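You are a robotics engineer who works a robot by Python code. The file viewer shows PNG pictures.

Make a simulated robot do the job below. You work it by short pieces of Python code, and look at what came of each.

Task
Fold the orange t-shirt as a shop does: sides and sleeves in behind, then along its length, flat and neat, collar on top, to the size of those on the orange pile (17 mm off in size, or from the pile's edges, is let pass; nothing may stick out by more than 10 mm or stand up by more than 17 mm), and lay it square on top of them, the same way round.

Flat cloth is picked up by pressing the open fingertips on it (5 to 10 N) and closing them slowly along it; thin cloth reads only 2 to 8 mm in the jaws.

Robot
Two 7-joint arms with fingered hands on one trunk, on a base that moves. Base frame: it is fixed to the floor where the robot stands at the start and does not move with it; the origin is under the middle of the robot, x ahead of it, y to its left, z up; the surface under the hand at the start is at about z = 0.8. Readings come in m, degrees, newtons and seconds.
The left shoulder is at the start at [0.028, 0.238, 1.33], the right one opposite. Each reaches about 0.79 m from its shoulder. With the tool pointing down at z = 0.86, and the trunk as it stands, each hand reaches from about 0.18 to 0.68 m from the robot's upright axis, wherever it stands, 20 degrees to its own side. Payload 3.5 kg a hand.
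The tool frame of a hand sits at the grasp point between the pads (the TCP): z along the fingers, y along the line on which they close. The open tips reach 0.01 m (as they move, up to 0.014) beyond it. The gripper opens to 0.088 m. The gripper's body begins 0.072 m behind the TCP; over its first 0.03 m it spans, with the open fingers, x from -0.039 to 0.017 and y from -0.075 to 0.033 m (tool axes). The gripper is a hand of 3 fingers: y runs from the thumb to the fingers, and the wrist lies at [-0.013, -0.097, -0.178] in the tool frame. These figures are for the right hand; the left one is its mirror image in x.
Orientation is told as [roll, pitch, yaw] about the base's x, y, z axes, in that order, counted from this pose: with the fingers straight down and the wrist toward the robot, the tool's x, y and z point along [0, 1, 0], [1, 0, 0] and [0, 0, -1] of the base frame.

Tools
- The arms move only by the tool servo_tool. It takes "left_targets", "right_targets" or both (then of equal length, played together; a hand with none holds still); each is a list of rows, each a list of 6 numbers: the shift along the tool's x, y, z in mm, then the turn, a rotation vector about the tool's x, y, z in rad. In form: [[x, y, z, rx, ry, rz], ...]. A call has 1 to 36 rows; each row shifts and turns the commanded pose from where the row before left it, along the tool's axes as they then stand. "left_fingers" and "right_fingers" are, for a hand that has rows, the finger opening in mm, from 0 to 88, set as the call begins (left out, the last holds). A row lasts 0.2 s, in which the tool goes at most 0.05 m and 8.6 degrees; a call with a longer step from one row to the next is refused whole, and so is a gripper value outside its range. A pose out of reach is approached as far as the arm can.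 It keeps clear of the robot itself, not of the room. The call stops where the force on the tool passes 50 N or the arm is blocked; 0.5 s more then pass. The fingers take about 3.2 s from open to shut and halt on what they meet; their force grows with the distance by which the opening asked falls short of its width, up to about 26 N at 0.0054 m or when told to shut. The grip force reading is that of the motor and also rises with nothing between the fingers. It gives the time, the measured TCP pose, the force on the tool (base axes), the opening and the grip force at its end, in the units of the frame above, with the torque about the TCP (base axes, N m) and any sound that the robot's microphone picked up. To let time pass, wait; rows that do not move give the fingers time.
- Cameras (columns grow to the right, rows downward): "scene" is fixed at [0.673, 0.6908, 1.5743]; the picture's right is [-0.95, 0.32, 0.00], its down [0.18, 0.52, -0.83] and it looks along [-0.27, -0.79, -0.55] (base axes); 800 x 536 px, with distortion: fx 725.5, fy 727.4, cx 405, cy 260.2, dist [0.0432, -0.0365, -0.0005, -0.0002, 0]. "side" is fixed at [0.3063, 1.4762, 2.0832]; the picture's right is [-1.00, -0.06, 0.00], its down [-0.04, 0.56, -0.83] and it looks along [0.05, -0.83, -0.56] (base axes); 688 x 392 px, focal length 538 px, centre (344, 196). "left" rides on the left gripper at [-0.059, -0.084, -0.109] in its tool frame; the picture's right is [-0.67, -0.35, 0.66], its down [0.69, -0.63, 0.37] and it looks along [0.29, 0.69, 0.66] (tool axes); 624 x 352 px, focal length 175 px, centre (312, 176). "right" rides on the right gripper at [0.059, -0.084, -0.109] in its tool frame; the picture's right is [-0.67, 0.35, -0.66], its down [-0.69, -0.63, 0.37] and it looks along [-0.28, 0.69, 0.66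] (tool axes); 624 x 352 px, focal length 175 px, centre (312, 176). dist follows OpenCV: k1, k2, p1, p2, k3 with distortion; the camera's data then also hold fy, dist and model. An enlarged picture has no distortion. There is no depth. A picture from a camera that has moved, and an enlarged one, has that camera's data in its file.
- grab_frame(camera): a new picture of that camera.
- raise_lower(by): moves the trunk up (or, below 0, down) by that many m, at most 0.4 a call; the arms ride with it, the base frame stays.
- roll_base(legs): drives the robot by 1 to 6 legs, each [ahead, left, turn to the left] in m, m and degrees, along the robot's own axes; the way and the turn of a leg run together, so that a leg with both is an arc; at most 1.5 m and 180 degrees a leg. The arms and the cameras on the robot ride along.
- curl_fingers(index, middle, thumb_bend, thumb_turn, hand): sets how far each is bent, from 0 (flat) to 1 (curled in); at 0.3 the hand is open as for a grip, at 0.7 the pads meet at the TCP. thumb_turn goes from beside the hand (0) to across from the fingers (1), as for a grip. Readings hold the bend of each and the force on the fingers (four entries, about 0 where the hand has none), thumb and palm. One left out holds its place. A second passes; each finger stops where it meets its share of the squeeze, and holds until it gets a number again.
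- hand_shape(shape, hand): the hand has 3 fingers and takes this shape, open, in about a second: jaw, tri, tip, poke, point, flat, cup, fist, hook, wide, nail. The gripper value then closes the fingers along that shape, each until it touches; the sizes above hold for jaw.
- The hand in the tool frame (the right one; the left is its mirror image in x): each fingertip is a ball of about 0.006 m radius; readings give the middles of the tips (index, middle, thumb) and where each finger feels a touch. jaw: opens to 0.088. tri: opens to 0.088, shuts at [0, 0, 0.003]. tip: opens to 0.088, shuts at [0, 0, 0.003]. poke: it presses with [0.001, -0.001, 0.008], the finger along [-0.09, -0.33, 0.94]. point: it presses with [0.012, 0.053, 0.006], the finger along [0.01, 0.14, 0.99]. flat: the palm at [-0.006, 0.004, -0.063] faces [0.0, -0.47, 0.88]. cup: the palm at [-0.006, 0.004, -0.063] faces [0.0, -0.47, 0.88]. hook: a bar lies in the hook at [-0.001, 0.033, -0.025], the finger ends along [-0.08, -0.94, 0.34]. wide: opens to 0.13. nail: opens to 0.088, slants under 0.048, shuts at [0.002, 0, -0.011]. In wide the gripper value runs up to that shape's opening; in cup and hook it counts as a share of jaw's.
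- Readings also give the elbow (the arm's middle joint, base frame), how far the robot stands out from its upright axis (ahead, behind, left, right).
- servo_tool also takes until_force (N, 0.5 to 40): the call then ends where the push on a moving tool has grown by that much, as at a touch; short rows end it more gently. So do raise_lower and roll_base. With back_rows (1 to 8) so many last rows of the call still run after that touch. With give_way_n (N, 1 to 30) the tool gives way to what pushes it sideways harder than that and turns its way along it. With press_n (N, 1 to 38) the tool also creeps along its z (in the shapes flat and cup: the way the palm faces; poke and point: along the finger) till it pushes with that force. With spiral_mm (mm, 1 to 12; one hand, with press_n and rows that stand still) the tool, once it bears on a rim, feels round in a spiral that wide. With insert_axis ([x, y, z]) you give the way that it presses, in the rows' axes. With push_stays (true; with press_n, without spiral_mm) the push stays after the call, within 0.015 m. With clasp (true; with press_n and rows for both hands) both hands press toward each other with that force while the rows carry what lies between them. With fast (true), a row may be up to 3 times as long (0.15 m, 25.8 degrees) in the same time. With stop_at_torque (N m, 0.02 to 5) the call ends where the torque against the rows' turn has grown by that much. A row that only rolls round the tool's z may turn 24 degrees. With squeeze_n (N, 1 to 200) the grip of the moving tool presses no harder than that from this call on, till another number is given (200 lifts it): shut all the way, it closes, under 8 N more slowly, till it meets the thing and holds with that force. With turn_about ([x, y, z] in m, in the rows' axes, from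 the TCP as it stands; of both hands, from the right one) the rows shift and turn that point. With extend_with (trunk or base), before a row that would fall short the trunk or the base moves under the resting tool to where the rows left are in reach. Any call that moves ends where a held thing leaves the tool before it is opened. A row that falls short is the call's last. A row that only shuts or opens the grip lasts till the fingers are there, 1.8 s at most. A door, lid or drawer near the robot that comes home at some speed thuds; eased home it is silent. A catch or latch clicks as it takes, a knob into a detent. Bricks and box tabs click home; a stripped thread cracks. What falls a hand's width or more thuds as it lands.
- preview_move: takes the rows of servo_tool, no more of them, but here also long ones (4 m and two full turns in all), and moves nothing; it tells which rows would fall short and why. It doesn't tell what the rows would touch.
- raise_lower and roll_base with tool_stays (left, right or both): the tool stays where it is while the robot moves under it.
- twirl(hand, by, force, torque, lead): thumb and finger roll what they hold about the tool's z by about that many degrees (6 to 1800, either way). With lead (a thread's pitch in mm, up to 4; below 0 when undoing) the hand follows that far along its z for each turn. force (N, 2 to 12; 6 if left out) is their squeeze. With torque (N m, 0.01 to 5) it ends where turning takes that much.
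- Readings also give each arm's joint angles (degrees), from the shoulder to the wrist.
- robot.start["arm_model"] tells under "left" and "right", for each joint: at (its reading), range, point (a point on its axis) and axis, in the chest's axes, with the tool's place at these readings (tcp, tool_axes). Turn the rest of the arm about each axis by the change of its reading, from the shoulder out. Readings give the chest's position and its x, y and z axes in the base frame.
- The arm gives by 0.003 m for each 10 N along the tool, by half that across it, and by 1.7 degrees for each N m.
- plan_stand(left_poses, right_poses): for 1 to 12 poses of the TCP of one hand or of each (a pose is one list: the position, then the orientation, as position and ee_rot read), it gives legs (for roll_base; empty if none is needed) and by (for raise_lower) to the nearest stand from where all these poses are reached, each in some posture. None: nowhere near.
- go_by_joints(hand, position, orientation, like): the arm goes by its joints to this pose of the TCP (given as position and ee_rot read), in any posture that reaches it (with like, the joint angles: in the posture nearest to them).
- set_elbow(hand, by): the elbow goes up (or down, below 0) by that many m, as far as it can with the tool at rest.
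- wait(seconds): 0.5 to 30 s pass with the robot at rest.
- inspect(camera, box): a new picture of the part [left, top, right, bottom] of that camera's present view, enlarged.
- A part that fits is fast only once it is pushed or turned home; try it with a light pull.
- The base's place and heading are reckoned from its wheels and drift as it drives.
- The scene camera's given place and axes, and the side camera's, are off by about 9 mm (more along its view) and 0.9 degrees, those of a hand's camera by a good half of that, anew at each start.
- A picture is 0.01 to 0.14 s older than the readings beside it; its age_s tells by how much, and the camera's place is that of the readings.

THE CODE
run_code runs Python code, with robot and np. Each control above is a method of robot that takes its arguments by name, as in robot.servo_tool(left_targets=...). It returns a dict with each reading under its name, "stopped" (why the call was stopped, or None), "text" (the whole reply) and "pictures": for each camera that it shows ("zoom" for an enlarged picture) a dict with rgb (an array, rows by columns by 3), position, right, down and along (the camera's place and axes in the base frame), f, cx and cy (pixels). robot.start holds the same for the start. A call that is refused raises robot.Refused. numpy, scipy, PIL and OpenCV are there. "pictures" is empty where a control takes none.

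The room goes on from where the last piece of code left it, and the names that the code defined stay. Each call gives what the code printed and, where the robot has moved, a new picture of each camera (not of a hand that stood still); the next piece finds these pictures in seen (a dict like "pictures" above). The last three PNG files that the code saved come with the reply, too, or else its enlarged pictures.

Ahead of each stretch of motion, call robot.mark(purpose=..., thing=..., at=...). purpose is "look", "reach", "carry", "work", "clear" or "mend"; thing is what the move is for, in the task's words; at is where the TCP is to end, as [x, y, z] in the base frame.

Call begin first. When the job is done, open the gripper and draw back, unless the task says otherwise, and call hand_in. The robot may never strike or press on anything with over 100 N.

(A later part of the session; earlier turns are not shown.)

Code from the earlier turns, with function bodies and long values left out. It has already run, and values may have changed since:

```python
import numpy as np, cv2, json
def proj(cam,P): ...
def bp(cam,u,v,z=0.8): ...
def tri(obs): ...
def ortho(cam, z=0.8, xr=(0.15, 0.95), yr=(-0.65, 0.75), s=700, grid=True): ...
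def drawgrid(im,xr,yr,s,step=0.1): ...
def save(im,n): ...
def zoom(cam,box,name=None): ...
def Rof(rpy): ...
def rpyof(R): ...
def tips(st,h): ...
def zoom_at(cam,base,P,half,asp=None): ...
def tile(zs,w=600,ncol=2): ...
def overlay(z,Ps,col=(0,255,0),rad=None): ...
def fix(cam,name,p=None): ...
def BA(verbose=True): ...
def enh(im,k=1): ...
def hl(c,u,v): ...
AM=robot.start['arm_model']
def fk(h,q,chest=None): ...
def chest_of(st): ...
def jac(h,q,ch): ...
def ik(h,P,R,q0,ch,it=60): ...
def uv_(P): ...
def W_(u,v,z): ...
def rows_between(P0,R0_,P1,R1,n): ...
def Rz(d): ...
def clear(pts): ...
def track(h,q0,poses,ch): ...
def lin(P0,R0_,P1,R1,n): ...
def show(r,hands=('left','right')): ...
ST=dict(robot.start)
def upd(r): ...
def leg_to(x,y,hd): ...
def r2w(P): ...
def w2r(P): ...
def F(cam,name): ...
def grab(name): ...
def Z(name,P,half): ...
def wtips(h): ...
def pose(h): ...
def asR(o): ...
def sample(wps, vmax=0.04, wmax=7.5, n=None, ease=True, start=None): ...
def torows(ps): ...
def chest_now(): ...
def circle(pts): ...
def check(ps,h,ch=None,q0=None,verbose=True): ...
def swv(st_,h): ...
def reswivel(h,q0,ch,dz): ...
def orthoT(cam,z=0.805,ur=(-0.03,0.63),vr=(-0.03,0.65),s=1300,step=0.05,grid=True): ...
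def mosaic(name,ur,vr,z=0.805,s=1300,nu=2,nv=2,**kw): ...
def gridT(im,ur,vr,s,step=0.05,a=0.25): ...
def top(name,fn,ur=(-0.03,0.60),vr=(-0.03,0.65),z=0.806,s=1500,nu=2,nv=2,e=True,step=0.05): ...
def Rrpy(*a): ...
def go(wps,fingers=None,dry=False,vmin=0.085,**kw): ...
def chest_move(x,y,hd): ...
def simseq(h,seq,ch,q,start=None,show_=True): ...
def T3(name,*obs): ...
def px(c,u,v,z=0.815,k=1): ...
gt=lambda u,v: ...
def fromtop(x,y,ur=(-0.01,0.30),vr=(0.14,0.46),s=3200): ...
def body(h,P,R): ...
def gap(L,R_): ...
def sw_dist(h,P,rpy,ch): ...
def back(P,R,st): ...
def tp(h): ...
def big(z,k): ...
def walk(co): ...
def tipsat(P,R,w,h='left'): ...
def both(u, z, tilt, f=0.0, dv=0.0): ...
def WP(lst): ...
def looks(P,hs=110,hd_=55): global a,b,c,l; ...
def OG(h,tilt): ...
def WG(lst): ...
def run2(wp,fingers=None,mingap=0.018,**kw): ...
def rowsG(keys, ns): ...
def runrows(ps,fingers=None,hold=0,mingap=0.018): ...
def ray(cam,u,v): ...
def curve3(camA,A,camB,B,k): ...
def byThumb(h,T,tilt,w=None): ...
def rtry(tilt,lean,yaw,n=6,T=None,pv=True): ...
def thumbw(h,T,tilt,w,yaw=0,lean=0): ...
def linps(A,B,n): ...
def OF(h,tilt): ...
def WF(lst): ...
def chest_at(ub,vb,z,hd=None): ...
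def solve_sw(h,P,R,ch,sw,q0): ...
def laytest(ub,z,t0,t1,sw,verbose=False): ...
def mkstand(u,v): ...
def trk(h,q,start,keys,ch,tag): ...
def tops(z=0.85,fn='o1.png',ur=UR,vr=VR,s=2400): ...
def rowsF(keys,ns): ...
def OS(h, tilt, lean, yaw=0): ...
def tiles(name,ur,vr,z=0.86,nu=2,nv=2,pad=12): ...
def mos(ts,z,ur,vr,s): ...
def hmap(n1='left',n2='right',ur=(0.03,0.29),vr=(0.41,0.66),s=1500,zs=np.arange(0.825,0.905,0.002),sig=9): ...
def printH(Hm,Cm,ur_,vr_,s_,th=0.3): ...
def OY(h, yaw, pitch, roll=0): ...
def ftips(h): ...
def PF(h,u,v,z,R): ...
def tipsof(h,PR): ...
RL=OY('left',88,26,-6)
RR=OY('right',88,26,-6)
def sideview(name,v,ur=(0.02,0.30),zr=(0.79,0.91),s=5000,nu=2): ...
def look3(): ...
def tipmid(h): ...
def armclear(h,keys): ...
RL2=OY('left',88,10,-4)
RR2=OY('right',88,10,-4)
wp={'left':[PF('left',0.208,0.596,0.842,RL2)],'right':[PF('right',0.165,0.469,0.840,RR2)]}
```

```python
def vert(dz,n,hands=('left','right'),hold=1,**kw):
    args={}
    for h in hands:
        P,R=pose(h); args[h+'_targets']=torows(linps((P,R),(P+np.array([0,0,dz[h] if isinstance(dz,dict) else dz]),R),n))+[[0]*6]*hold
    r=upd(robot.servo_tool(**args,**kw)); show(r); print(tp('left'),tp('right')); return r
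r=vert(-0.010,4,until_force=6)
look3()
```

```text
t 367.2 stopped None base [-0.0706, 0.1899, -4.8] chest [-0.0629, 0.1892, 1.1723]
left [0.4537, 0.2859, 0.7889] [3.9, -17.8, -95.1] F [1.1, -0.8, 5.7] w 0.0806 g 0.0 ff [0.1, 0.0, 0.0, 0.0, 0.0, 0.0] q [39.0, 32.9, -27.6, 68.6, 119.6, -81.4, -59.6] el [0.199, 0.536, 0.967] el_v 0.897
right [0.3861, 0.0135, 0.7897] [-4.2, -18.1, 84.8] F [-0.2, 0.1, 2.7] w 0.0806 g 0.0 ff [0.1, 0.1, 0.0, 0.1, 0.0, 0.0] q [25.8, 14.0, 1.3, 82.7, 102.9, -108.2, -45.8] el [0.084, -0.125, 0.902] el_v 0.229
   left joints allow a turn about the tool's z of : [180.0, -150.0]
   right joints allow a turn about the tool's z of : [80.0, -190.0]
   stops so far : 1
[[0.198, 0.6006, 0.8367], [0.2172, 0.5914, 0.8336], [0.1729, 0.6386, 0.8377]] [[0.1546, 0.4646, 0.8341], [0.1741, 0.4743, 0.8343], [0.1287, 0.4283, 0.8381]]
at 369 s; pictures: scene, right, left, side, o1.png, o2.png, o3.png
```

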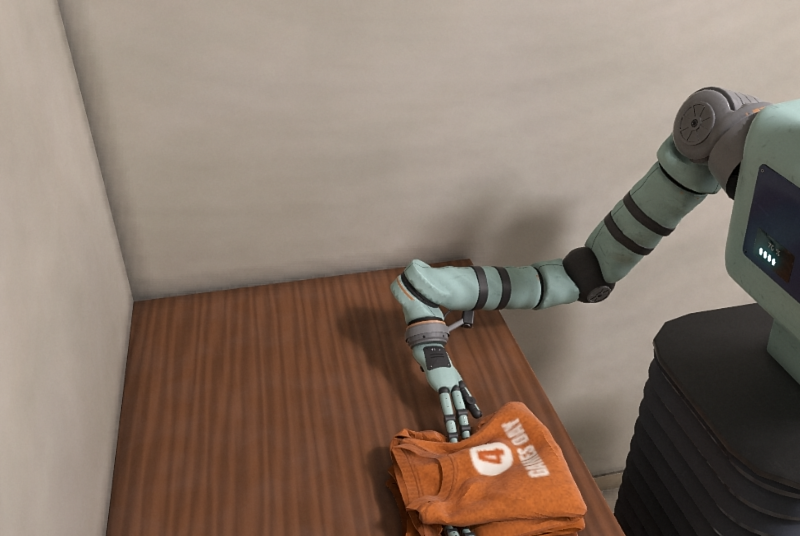

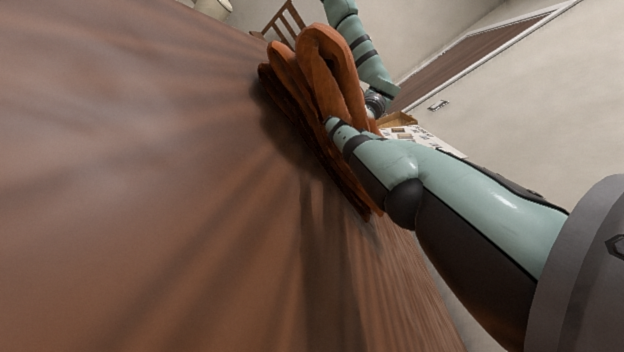

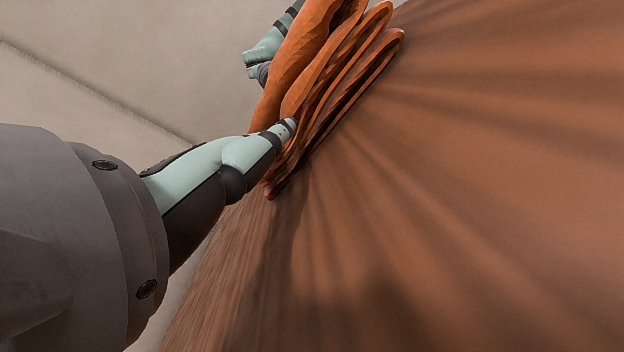

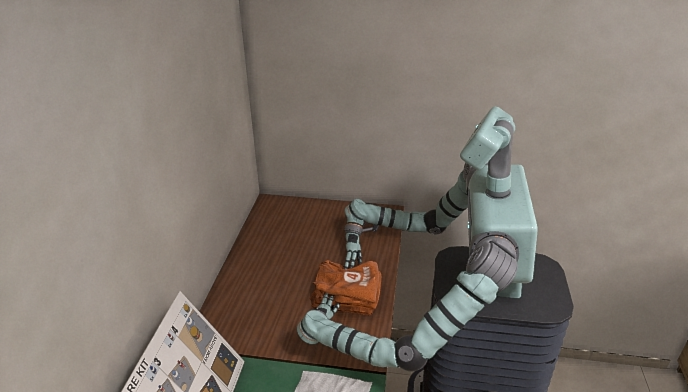

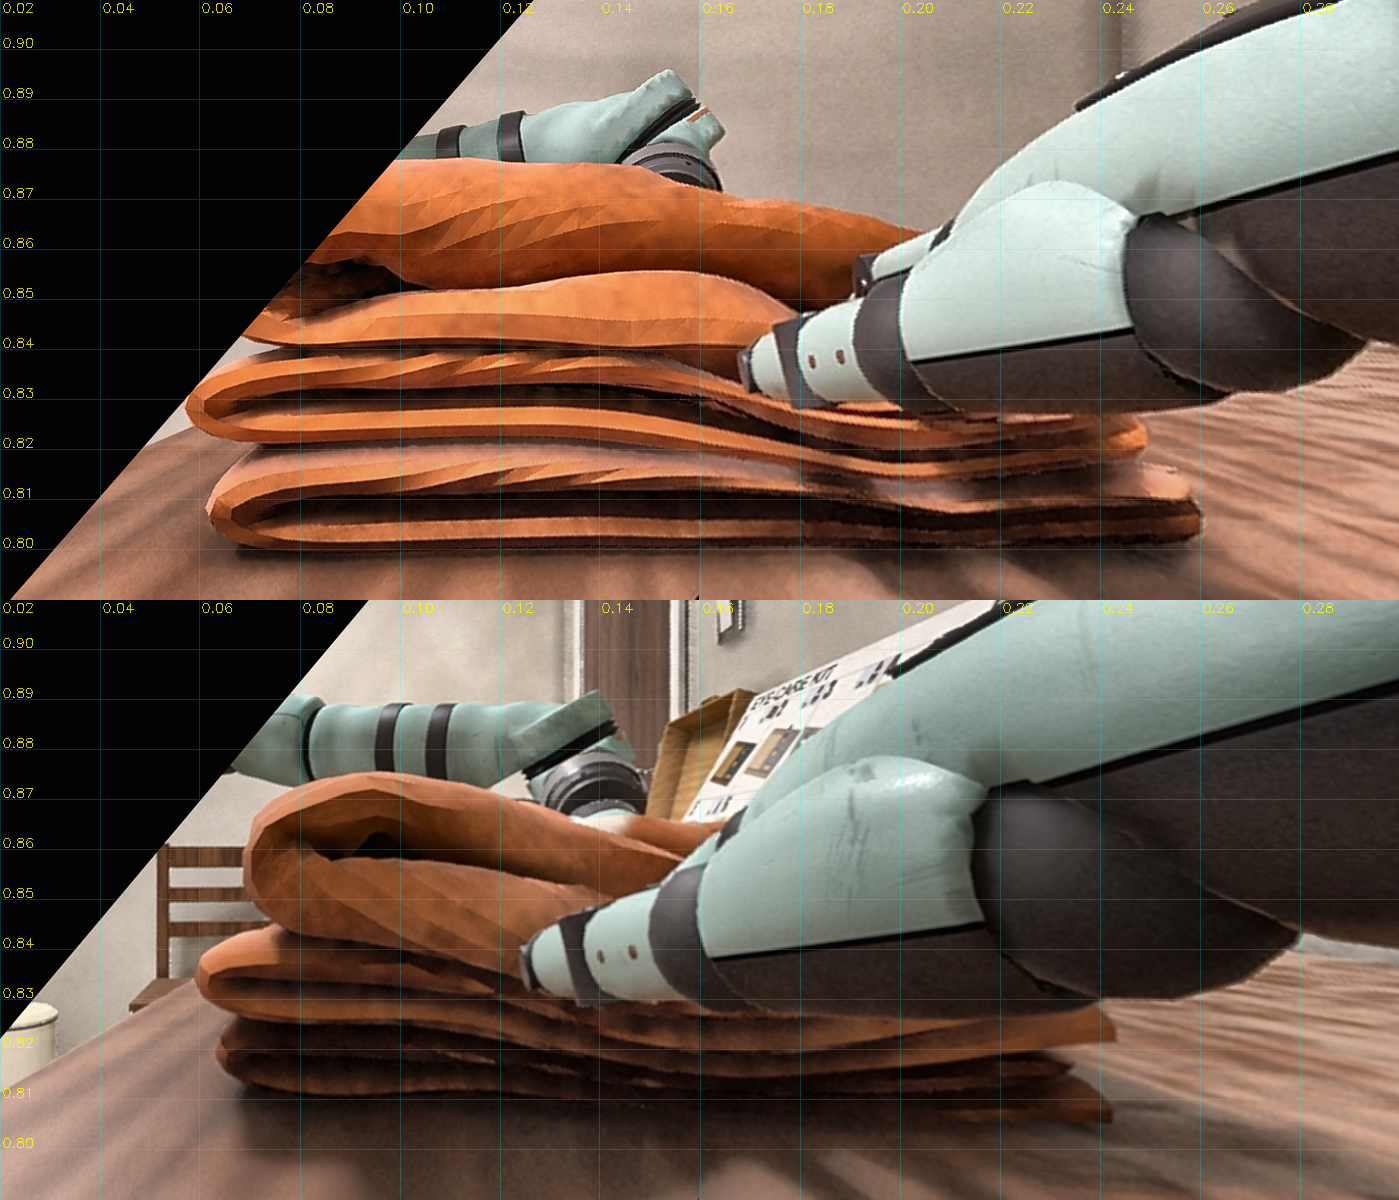

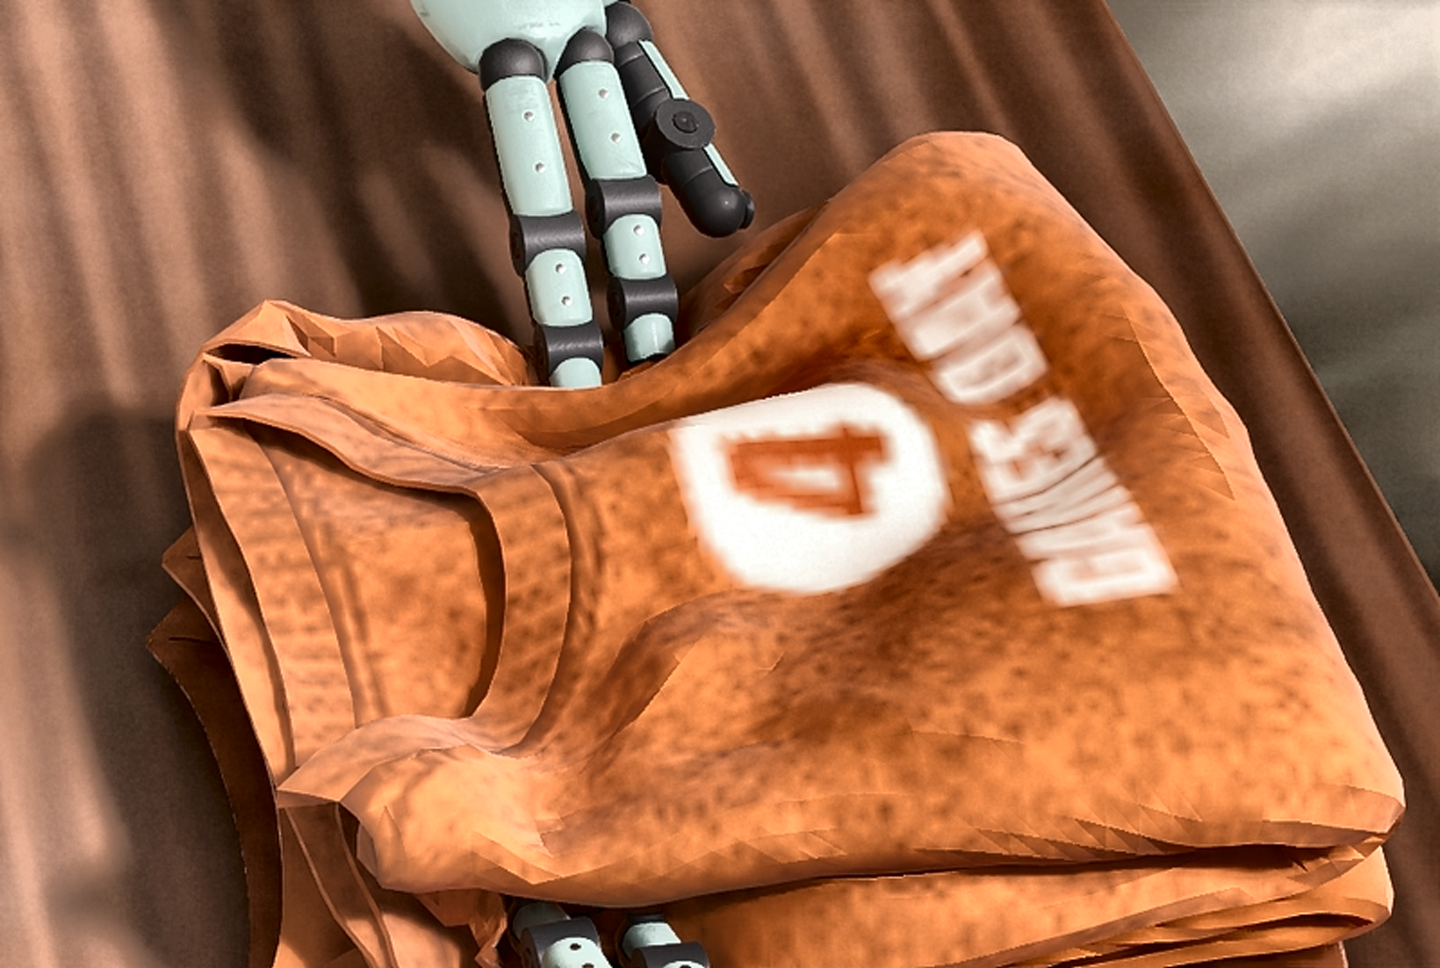

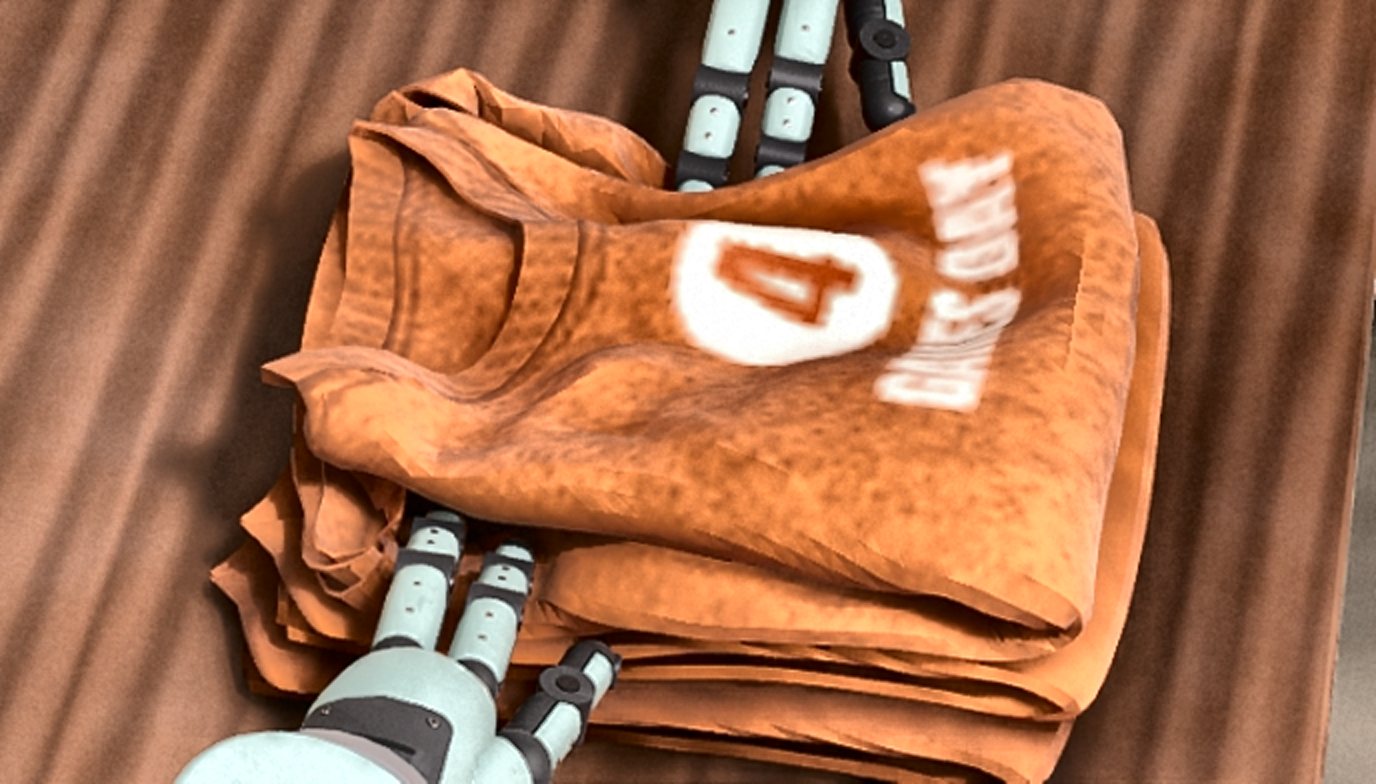

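```python
wp={'left':[PF('left',0.208,0.595,0.852,RL2),PF('left',0.208,0.597,0.869,RL2),PF('left',0.208,0.606,0.873,RL2)],
    'right':[PF('right',0.165,0.470,0.851,RR2),PF('right',0.165,0.468,0.868,RR2),PF('right',0.165,0.459,0.872,RR2)]}
r=run2(wp,vmax=0.008,wmax=4)
print(tp('left'),tp('right'))
look3()
```

```text
right rows 8 maxerr 0.0002 end q [  27.   18.    1.   88.  108. -111.  -38.] elbow [ 0.095 -0.142  0.911] min elbow v 0.213 worst-case v 0.083 swivel end 19
left rows 8 maxerr 0.0001 end q [ 40.  37. -27.  74. 122. -83. -54.] elbow [0.206 0.555 0.981] min elbow v 0.898 worst-case v 0.643 swivel end -52
gap 0.227 every row is in reach
t 371.4 stopped None base [-0.0706, 0.1899, -4.8] chest [-0.0625, 0.1892, 1.1723]
left [0.4549, 0.2954, 0.8295] [4.3, -17.9, -94.8] F [1.2, -1.0, 1.9] w 0.0806 g 0.0 ff [0.0, 0.1, 0.0, 0.0, 0.1, 0.0] q [39.3, 37.4, -26.9, 75.8, 121.4, -82.3, -53.3] el [0.2, 0.556, 0.98] el_v 0.917
right [0.3862, 0.005, 0.8305] [-4.1, -18.0, 85.3] F [-0.4, -0.1, -0.7] w 0.0806 g 0.0 ff [0.1, 0.0, 0.1, 0.0, 0.1, 0.0] q [27.2, 18.5, -0.2, 88.1, 108.6, -110.7, -38.0] el [0.09, -0.146, 0.912] el_v 0.209
   left joints allow a turn about the tool's z of : [180.0, -170.0]
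   right joints allow a turn about the tool's z of : [90.0, -190.0]
   stops so far : 1
[[0.1989, 0.6104, 0.874], [0.2174, 0.6018, 0.873], [0.1732, 0.6479, 0.8781]] [[0.1547, 0.4554, 0.8741], [0.1745, 0.466, 0.8736], [0.1293, 0.4196, 0.8789]]
at 372 s; pictures: scene, right, left, side, o1.png, o2.png, o3.png
```

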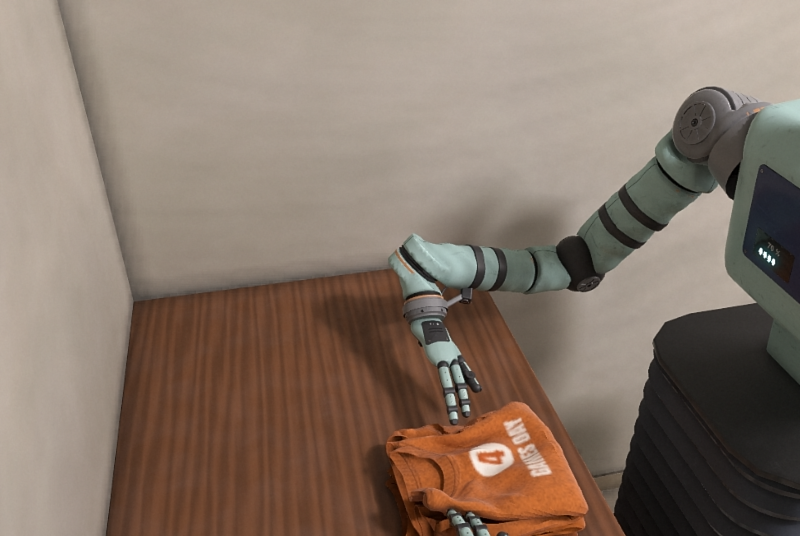

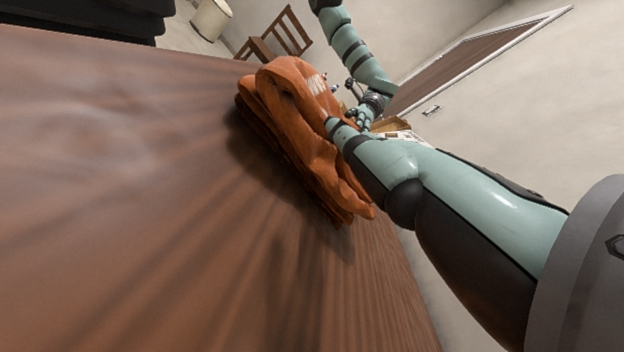

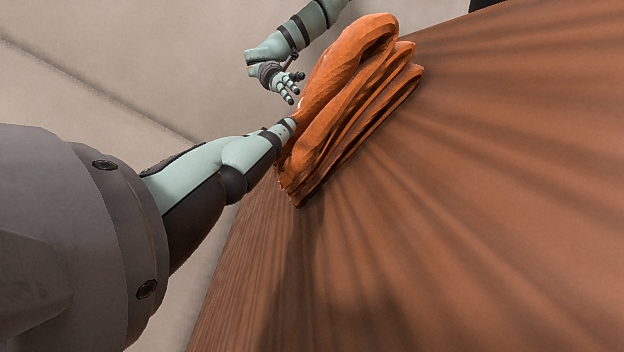

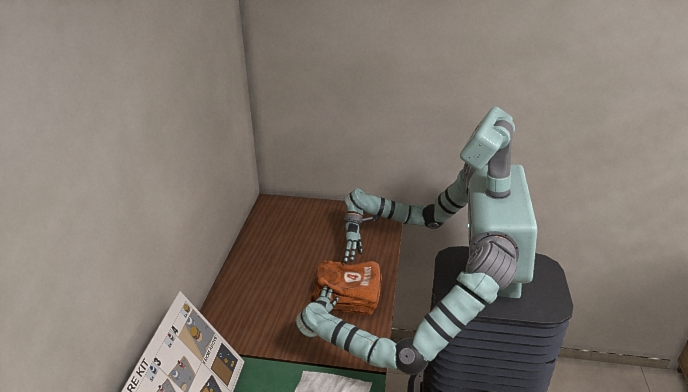

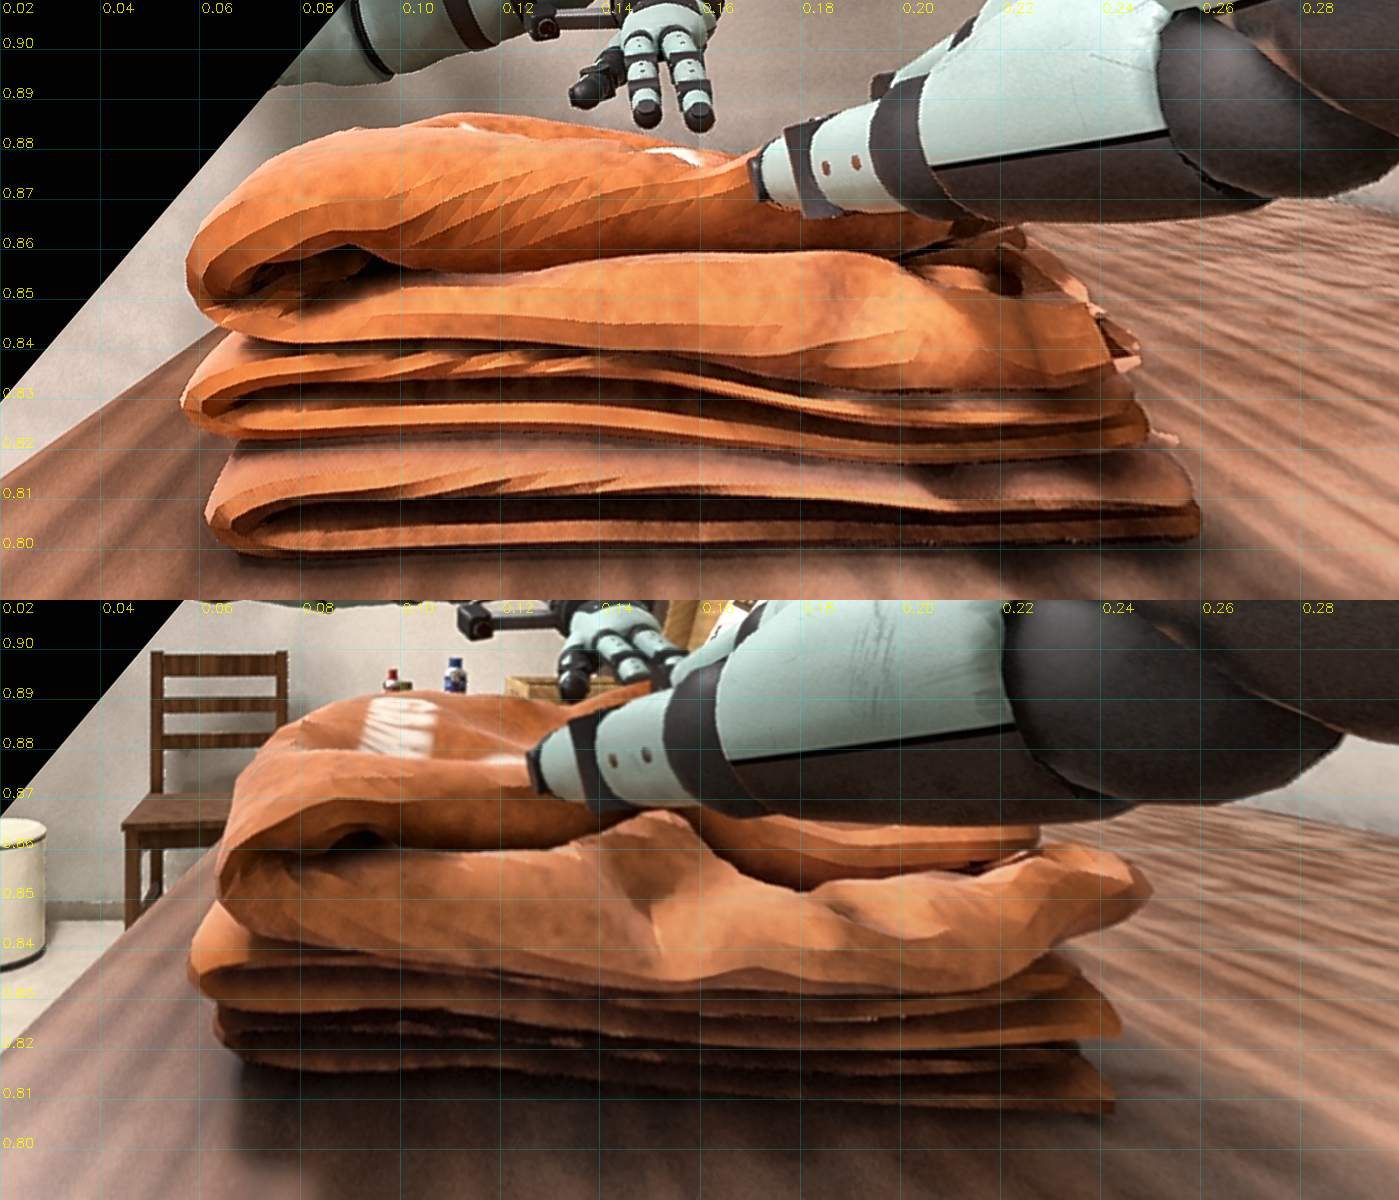

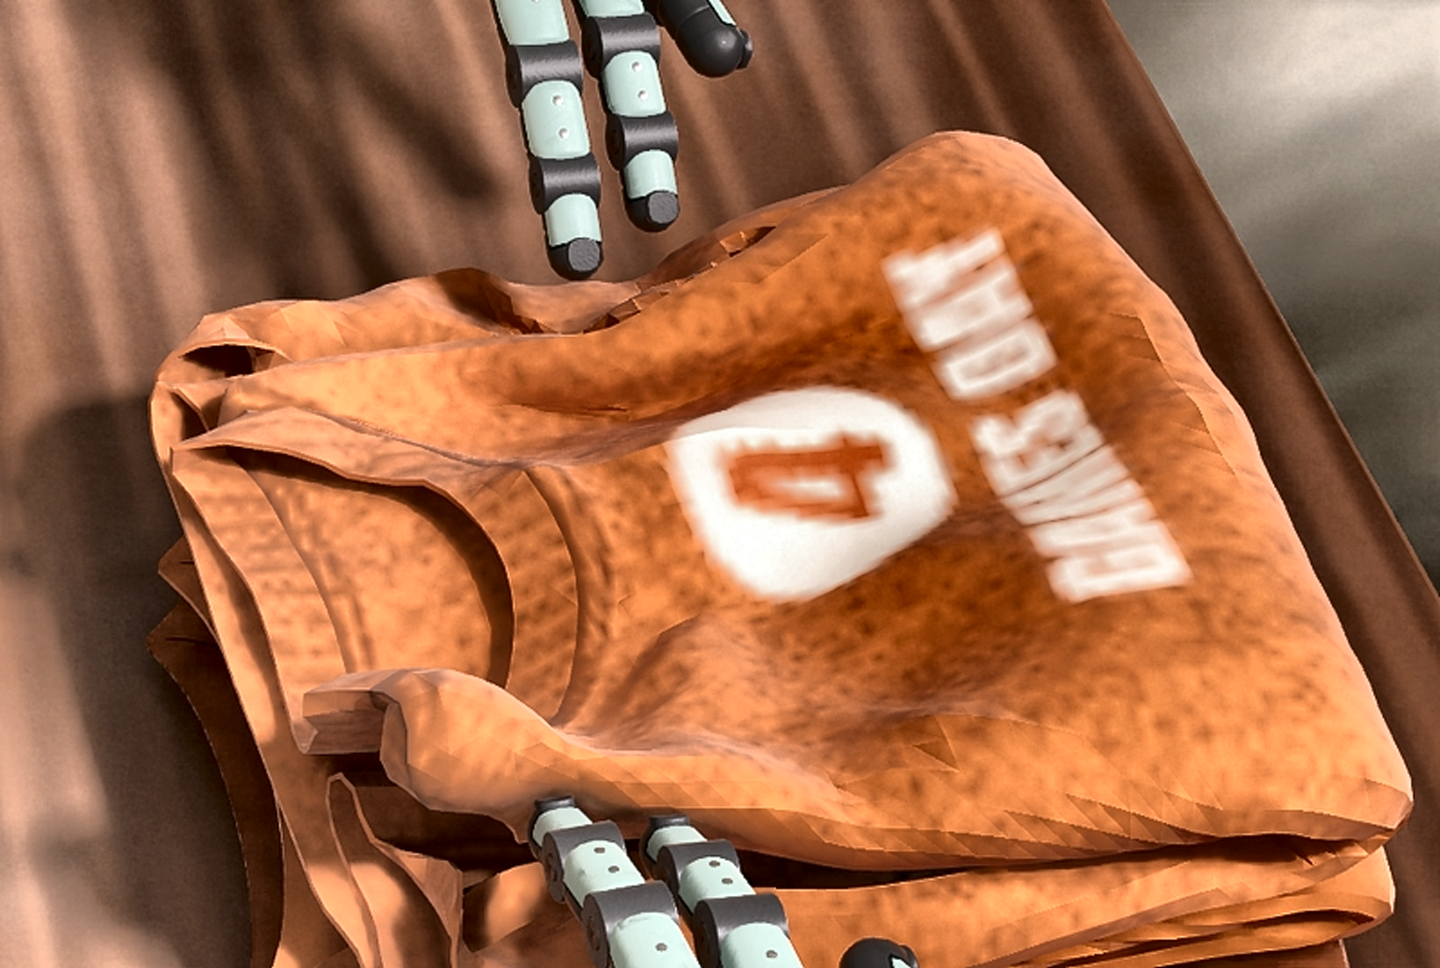

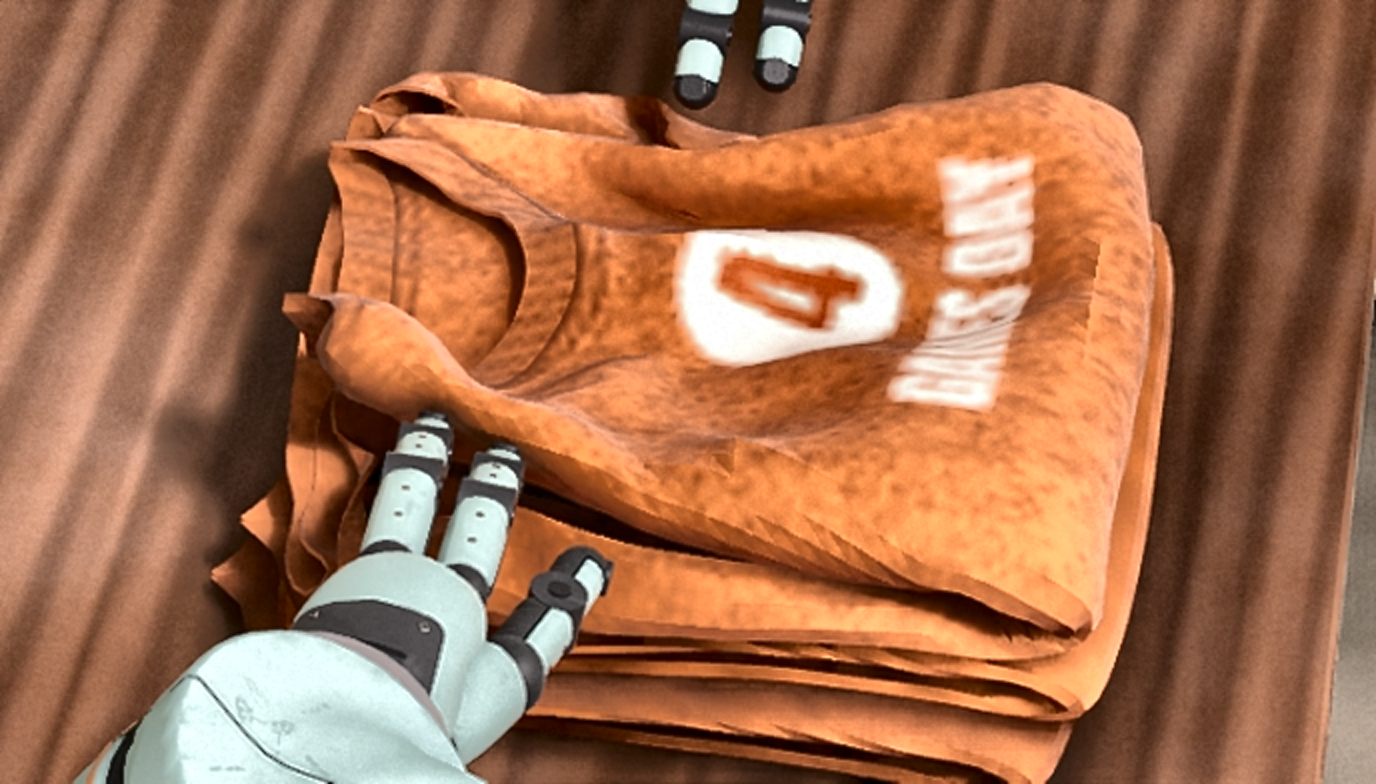

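```python
RL3=OY('left',88,20,-5); RR3=OY('right',88,20,-5)
wp={'left':[PF('left',0.208,0.620,0.874,RL2),PF('left',0.208,0.634,0.877,RL2),PF('left',0.205,0.636,0.897,OY('left',88,16,-5)),PF('left',0.2,0.622,0.908,RL3)],
    'right':[PF('right',0.165,0.458,0.876,RR2),PF('right',0.165,0.458,0.884,RR2),PF('right',0.168,0.462,0.895,OY('right',88,16,-5)),PF('right',0.17,0.468,0.903,RR3)]}
r=run2(wp,vmax=0.010,wmax=4)
print(tp('left'),tp('right'))
look3()
```

```text
right rows 10 maxerr 0.0002 end q [  33.   23.   -6.   95.  107. -114.  -24.] elbow [ 0.12  -0.163  0.934] min elbow v 0.194 worst-case v 0.079 swivel end 27
left rows 10 maxerr 0.0002 end q [ 44.  46. -30.  86. 119. -86. -40.] elbow [0.215 0.585 1.017] min elbow v 0.919 worst-case v 0.621 swivel end -59
gap 0.247 every row is in reach
t 374.0 stopped None base [-0.0706, 0.1899, -4.8] chest [-0.0624, 0.1893, 1.1726]
left [0.45, 0.3178, 0.8778] [4.7, -8.1, -95.2] F [0.3, -0.3, 2.1] w 0.0806 g 0.0 ff [0.1, 0.0, 0.0, 0.1, 0.0, 0.1] q [43.3, 45.8, -30.1, 86.7, 118.7, -85.4, -39.4] el [0.21, 0.585, 1.017] el_v 0.947
right [0.3917, 0.007, 0.8758] [-4.6, -7.8, 85.4] F [1.7, -0.7, -1.1] w 0.0806 g 0.1 ff [0.0, 0.0, 0.0, 0.1, 0.1, 0.0] q [32.7, 23.5, -6.2, 95.8, 107.0, -114.6, -23.1] el [0.116, -0.165, 0.934] el_v 0.192
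   left joints allow a turn about the tool's z of : [200.0, -170.0]
   right joints allow a turn about the tool's z of : [100.0, -210.0]
   stops so far : 1
[[0.1914, 0.6258, 0.9096], [0.2099, 0.6174, 0.9072], [0.1659, 0.6623, 0.9198]] [[0.1596, 0.4645, 0.9063], [0.1795, 0.4748, 0.9042], [0.1342, 0.4301, 0.9172]]
at 374 s; pictures: scene, right, left, side, o1.png, o2.png, o3.png
```

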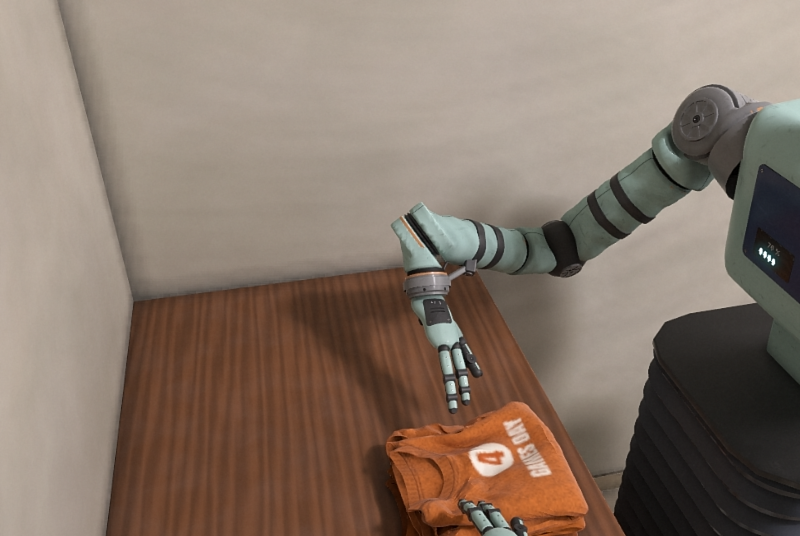

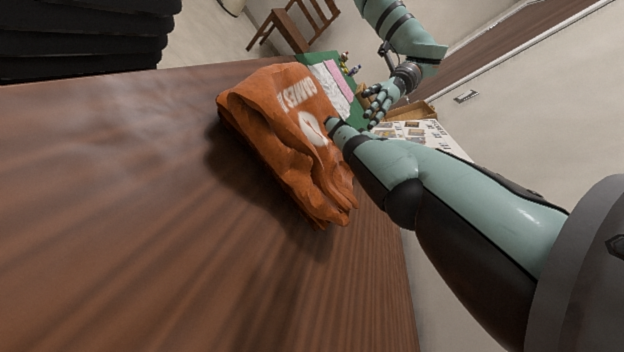

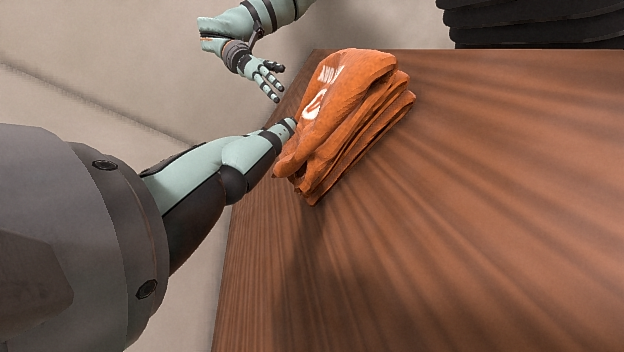

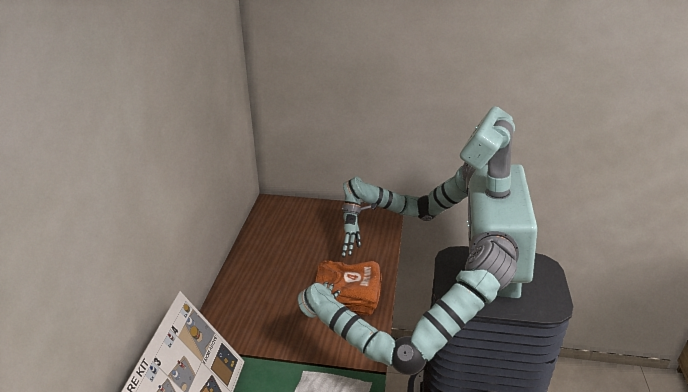

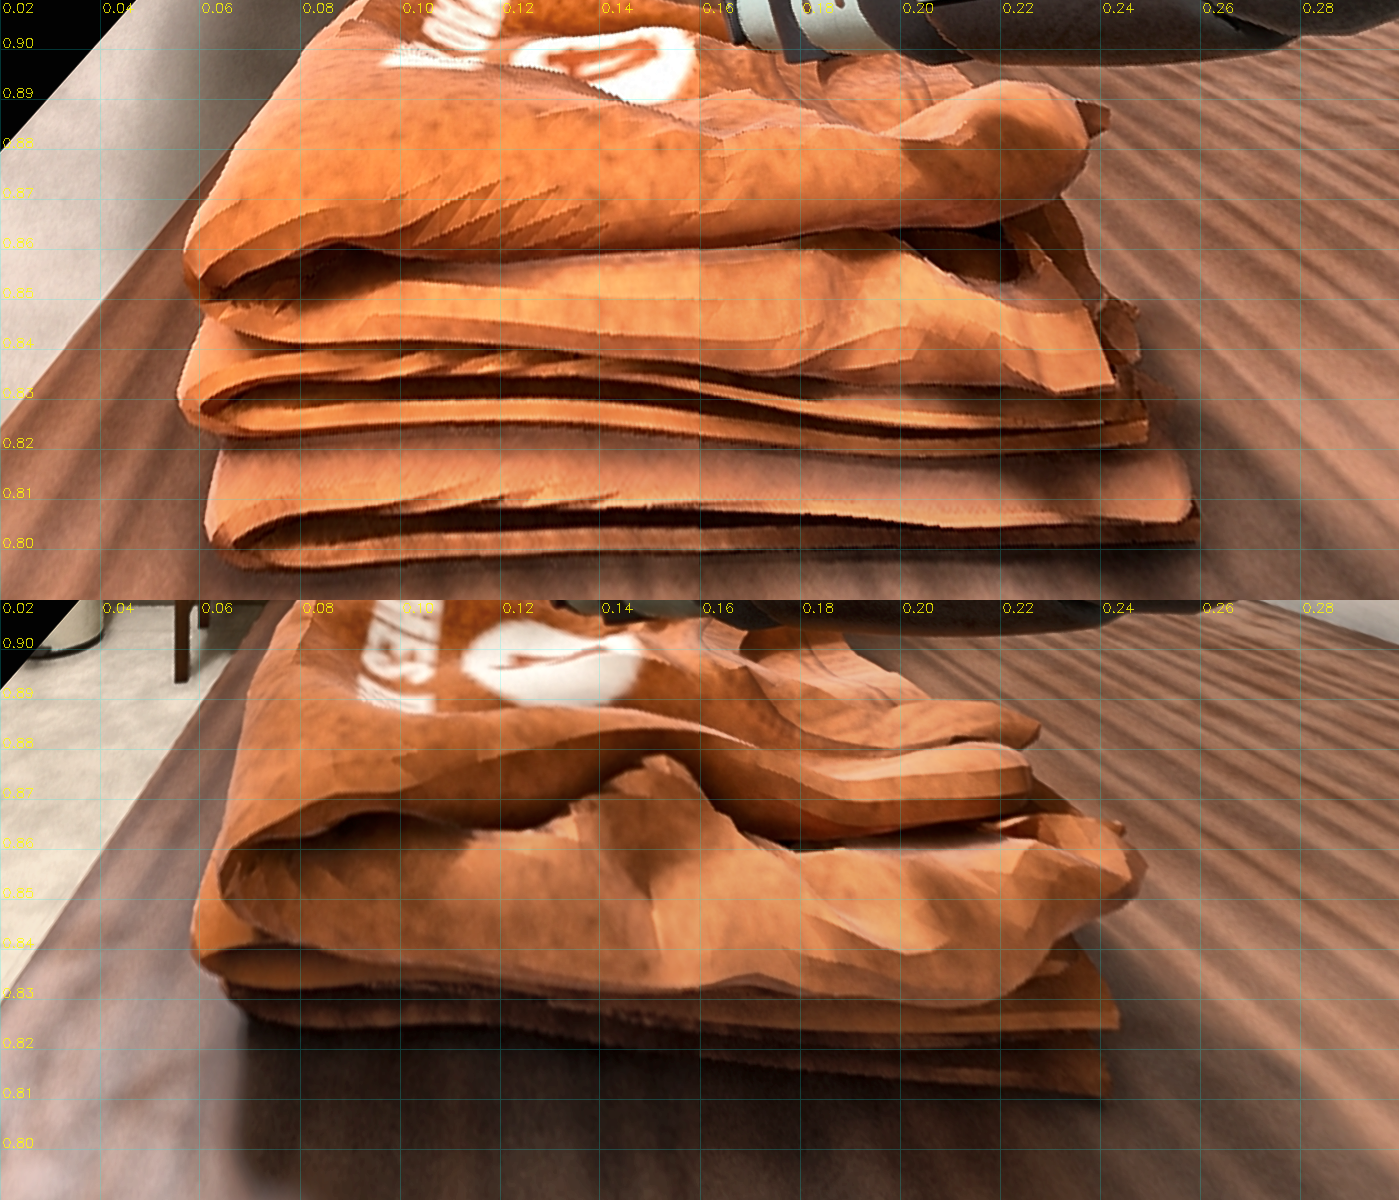

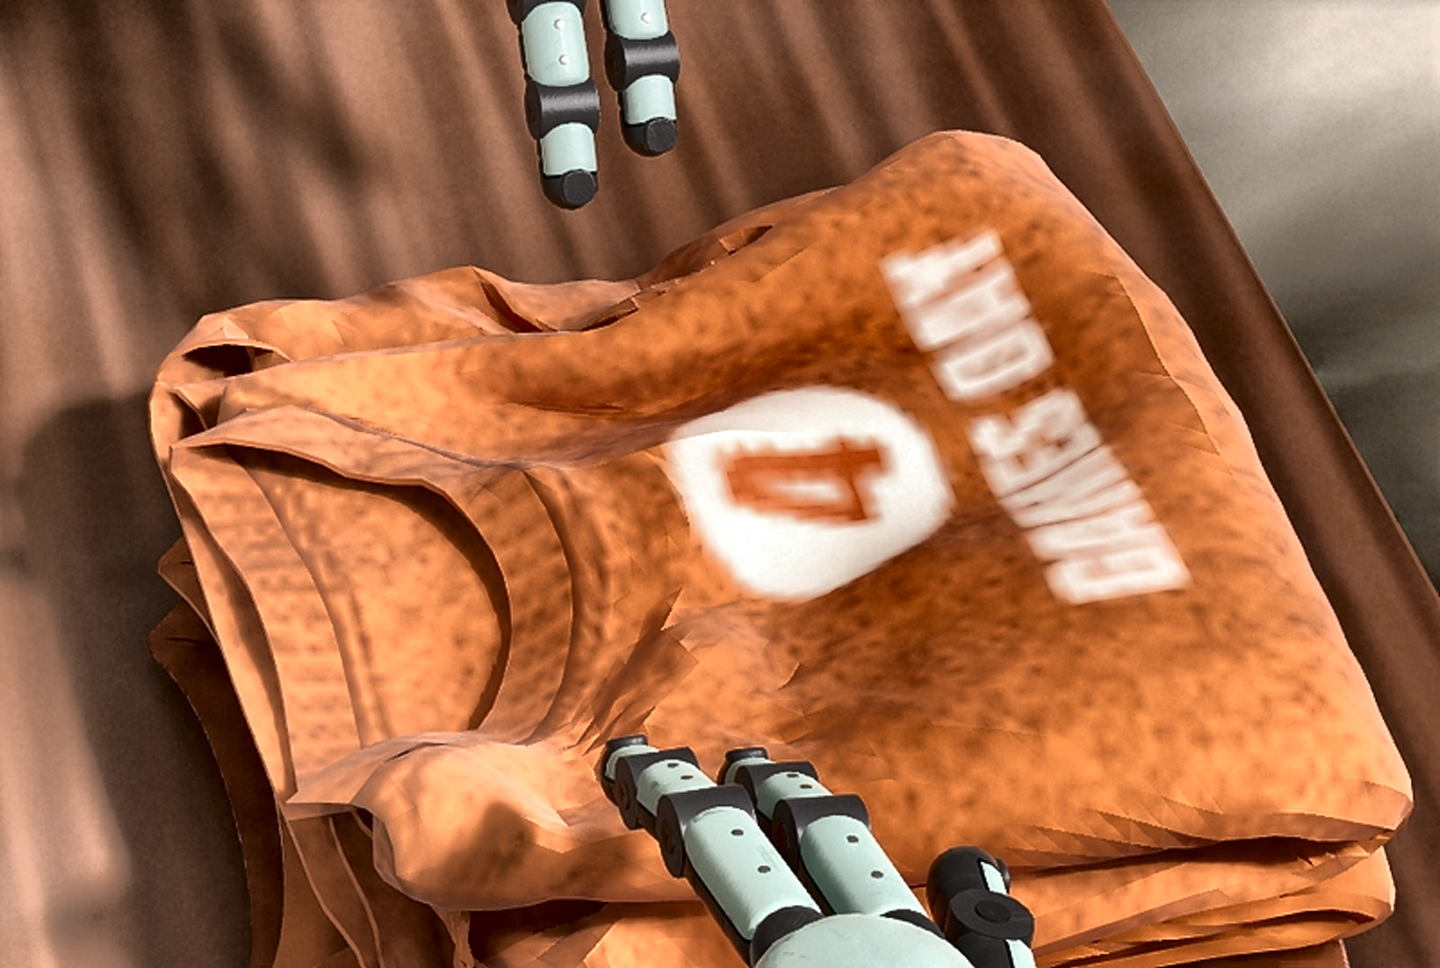

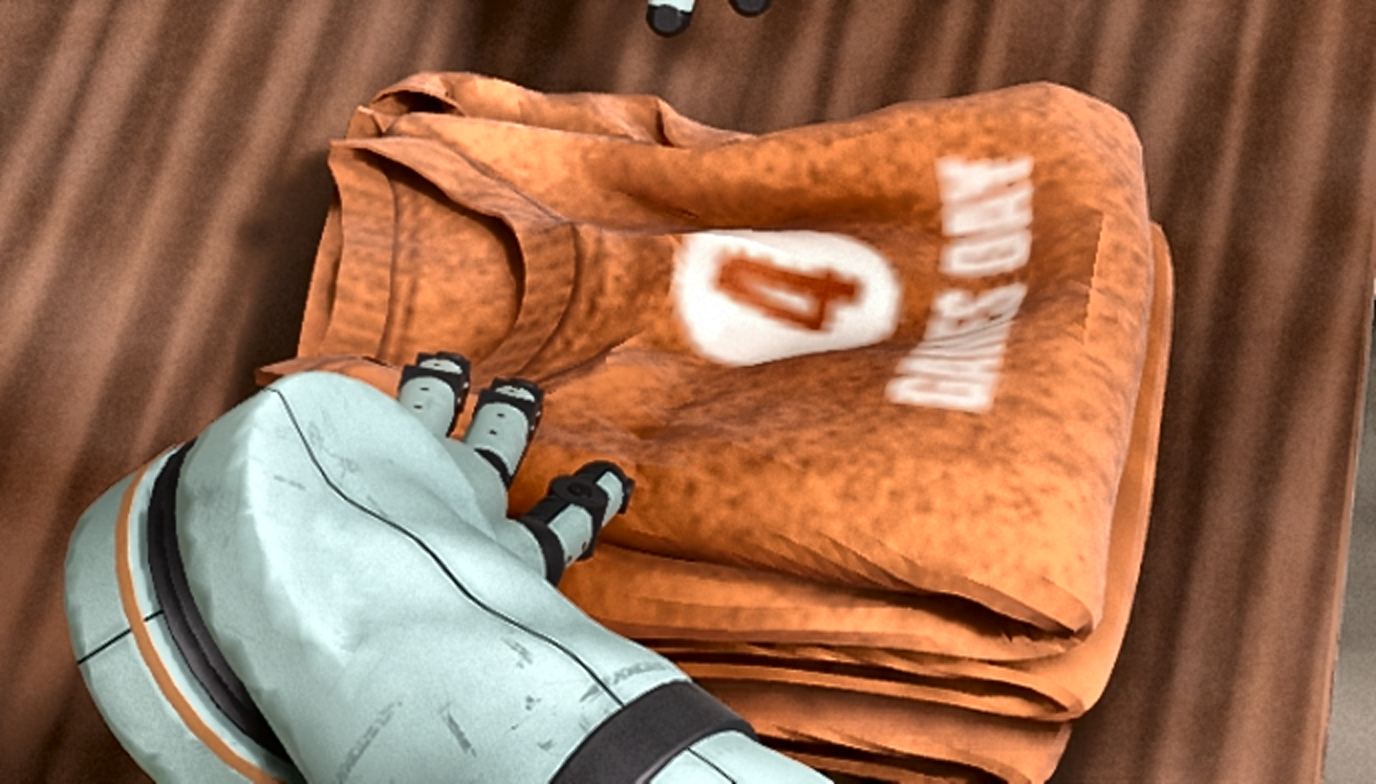

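```python
tops(0.845)
b=Z('right',W_(0.19,0.45,0.85),70); save(big(b,2.2),'o2.png')
d=Z('scene',W_(0.2,0.46,0.85),55); save(big(d,1.8),'o3.png')
```

```text
at 374 s; pictures: o1.png, o2.png, o3.png
```

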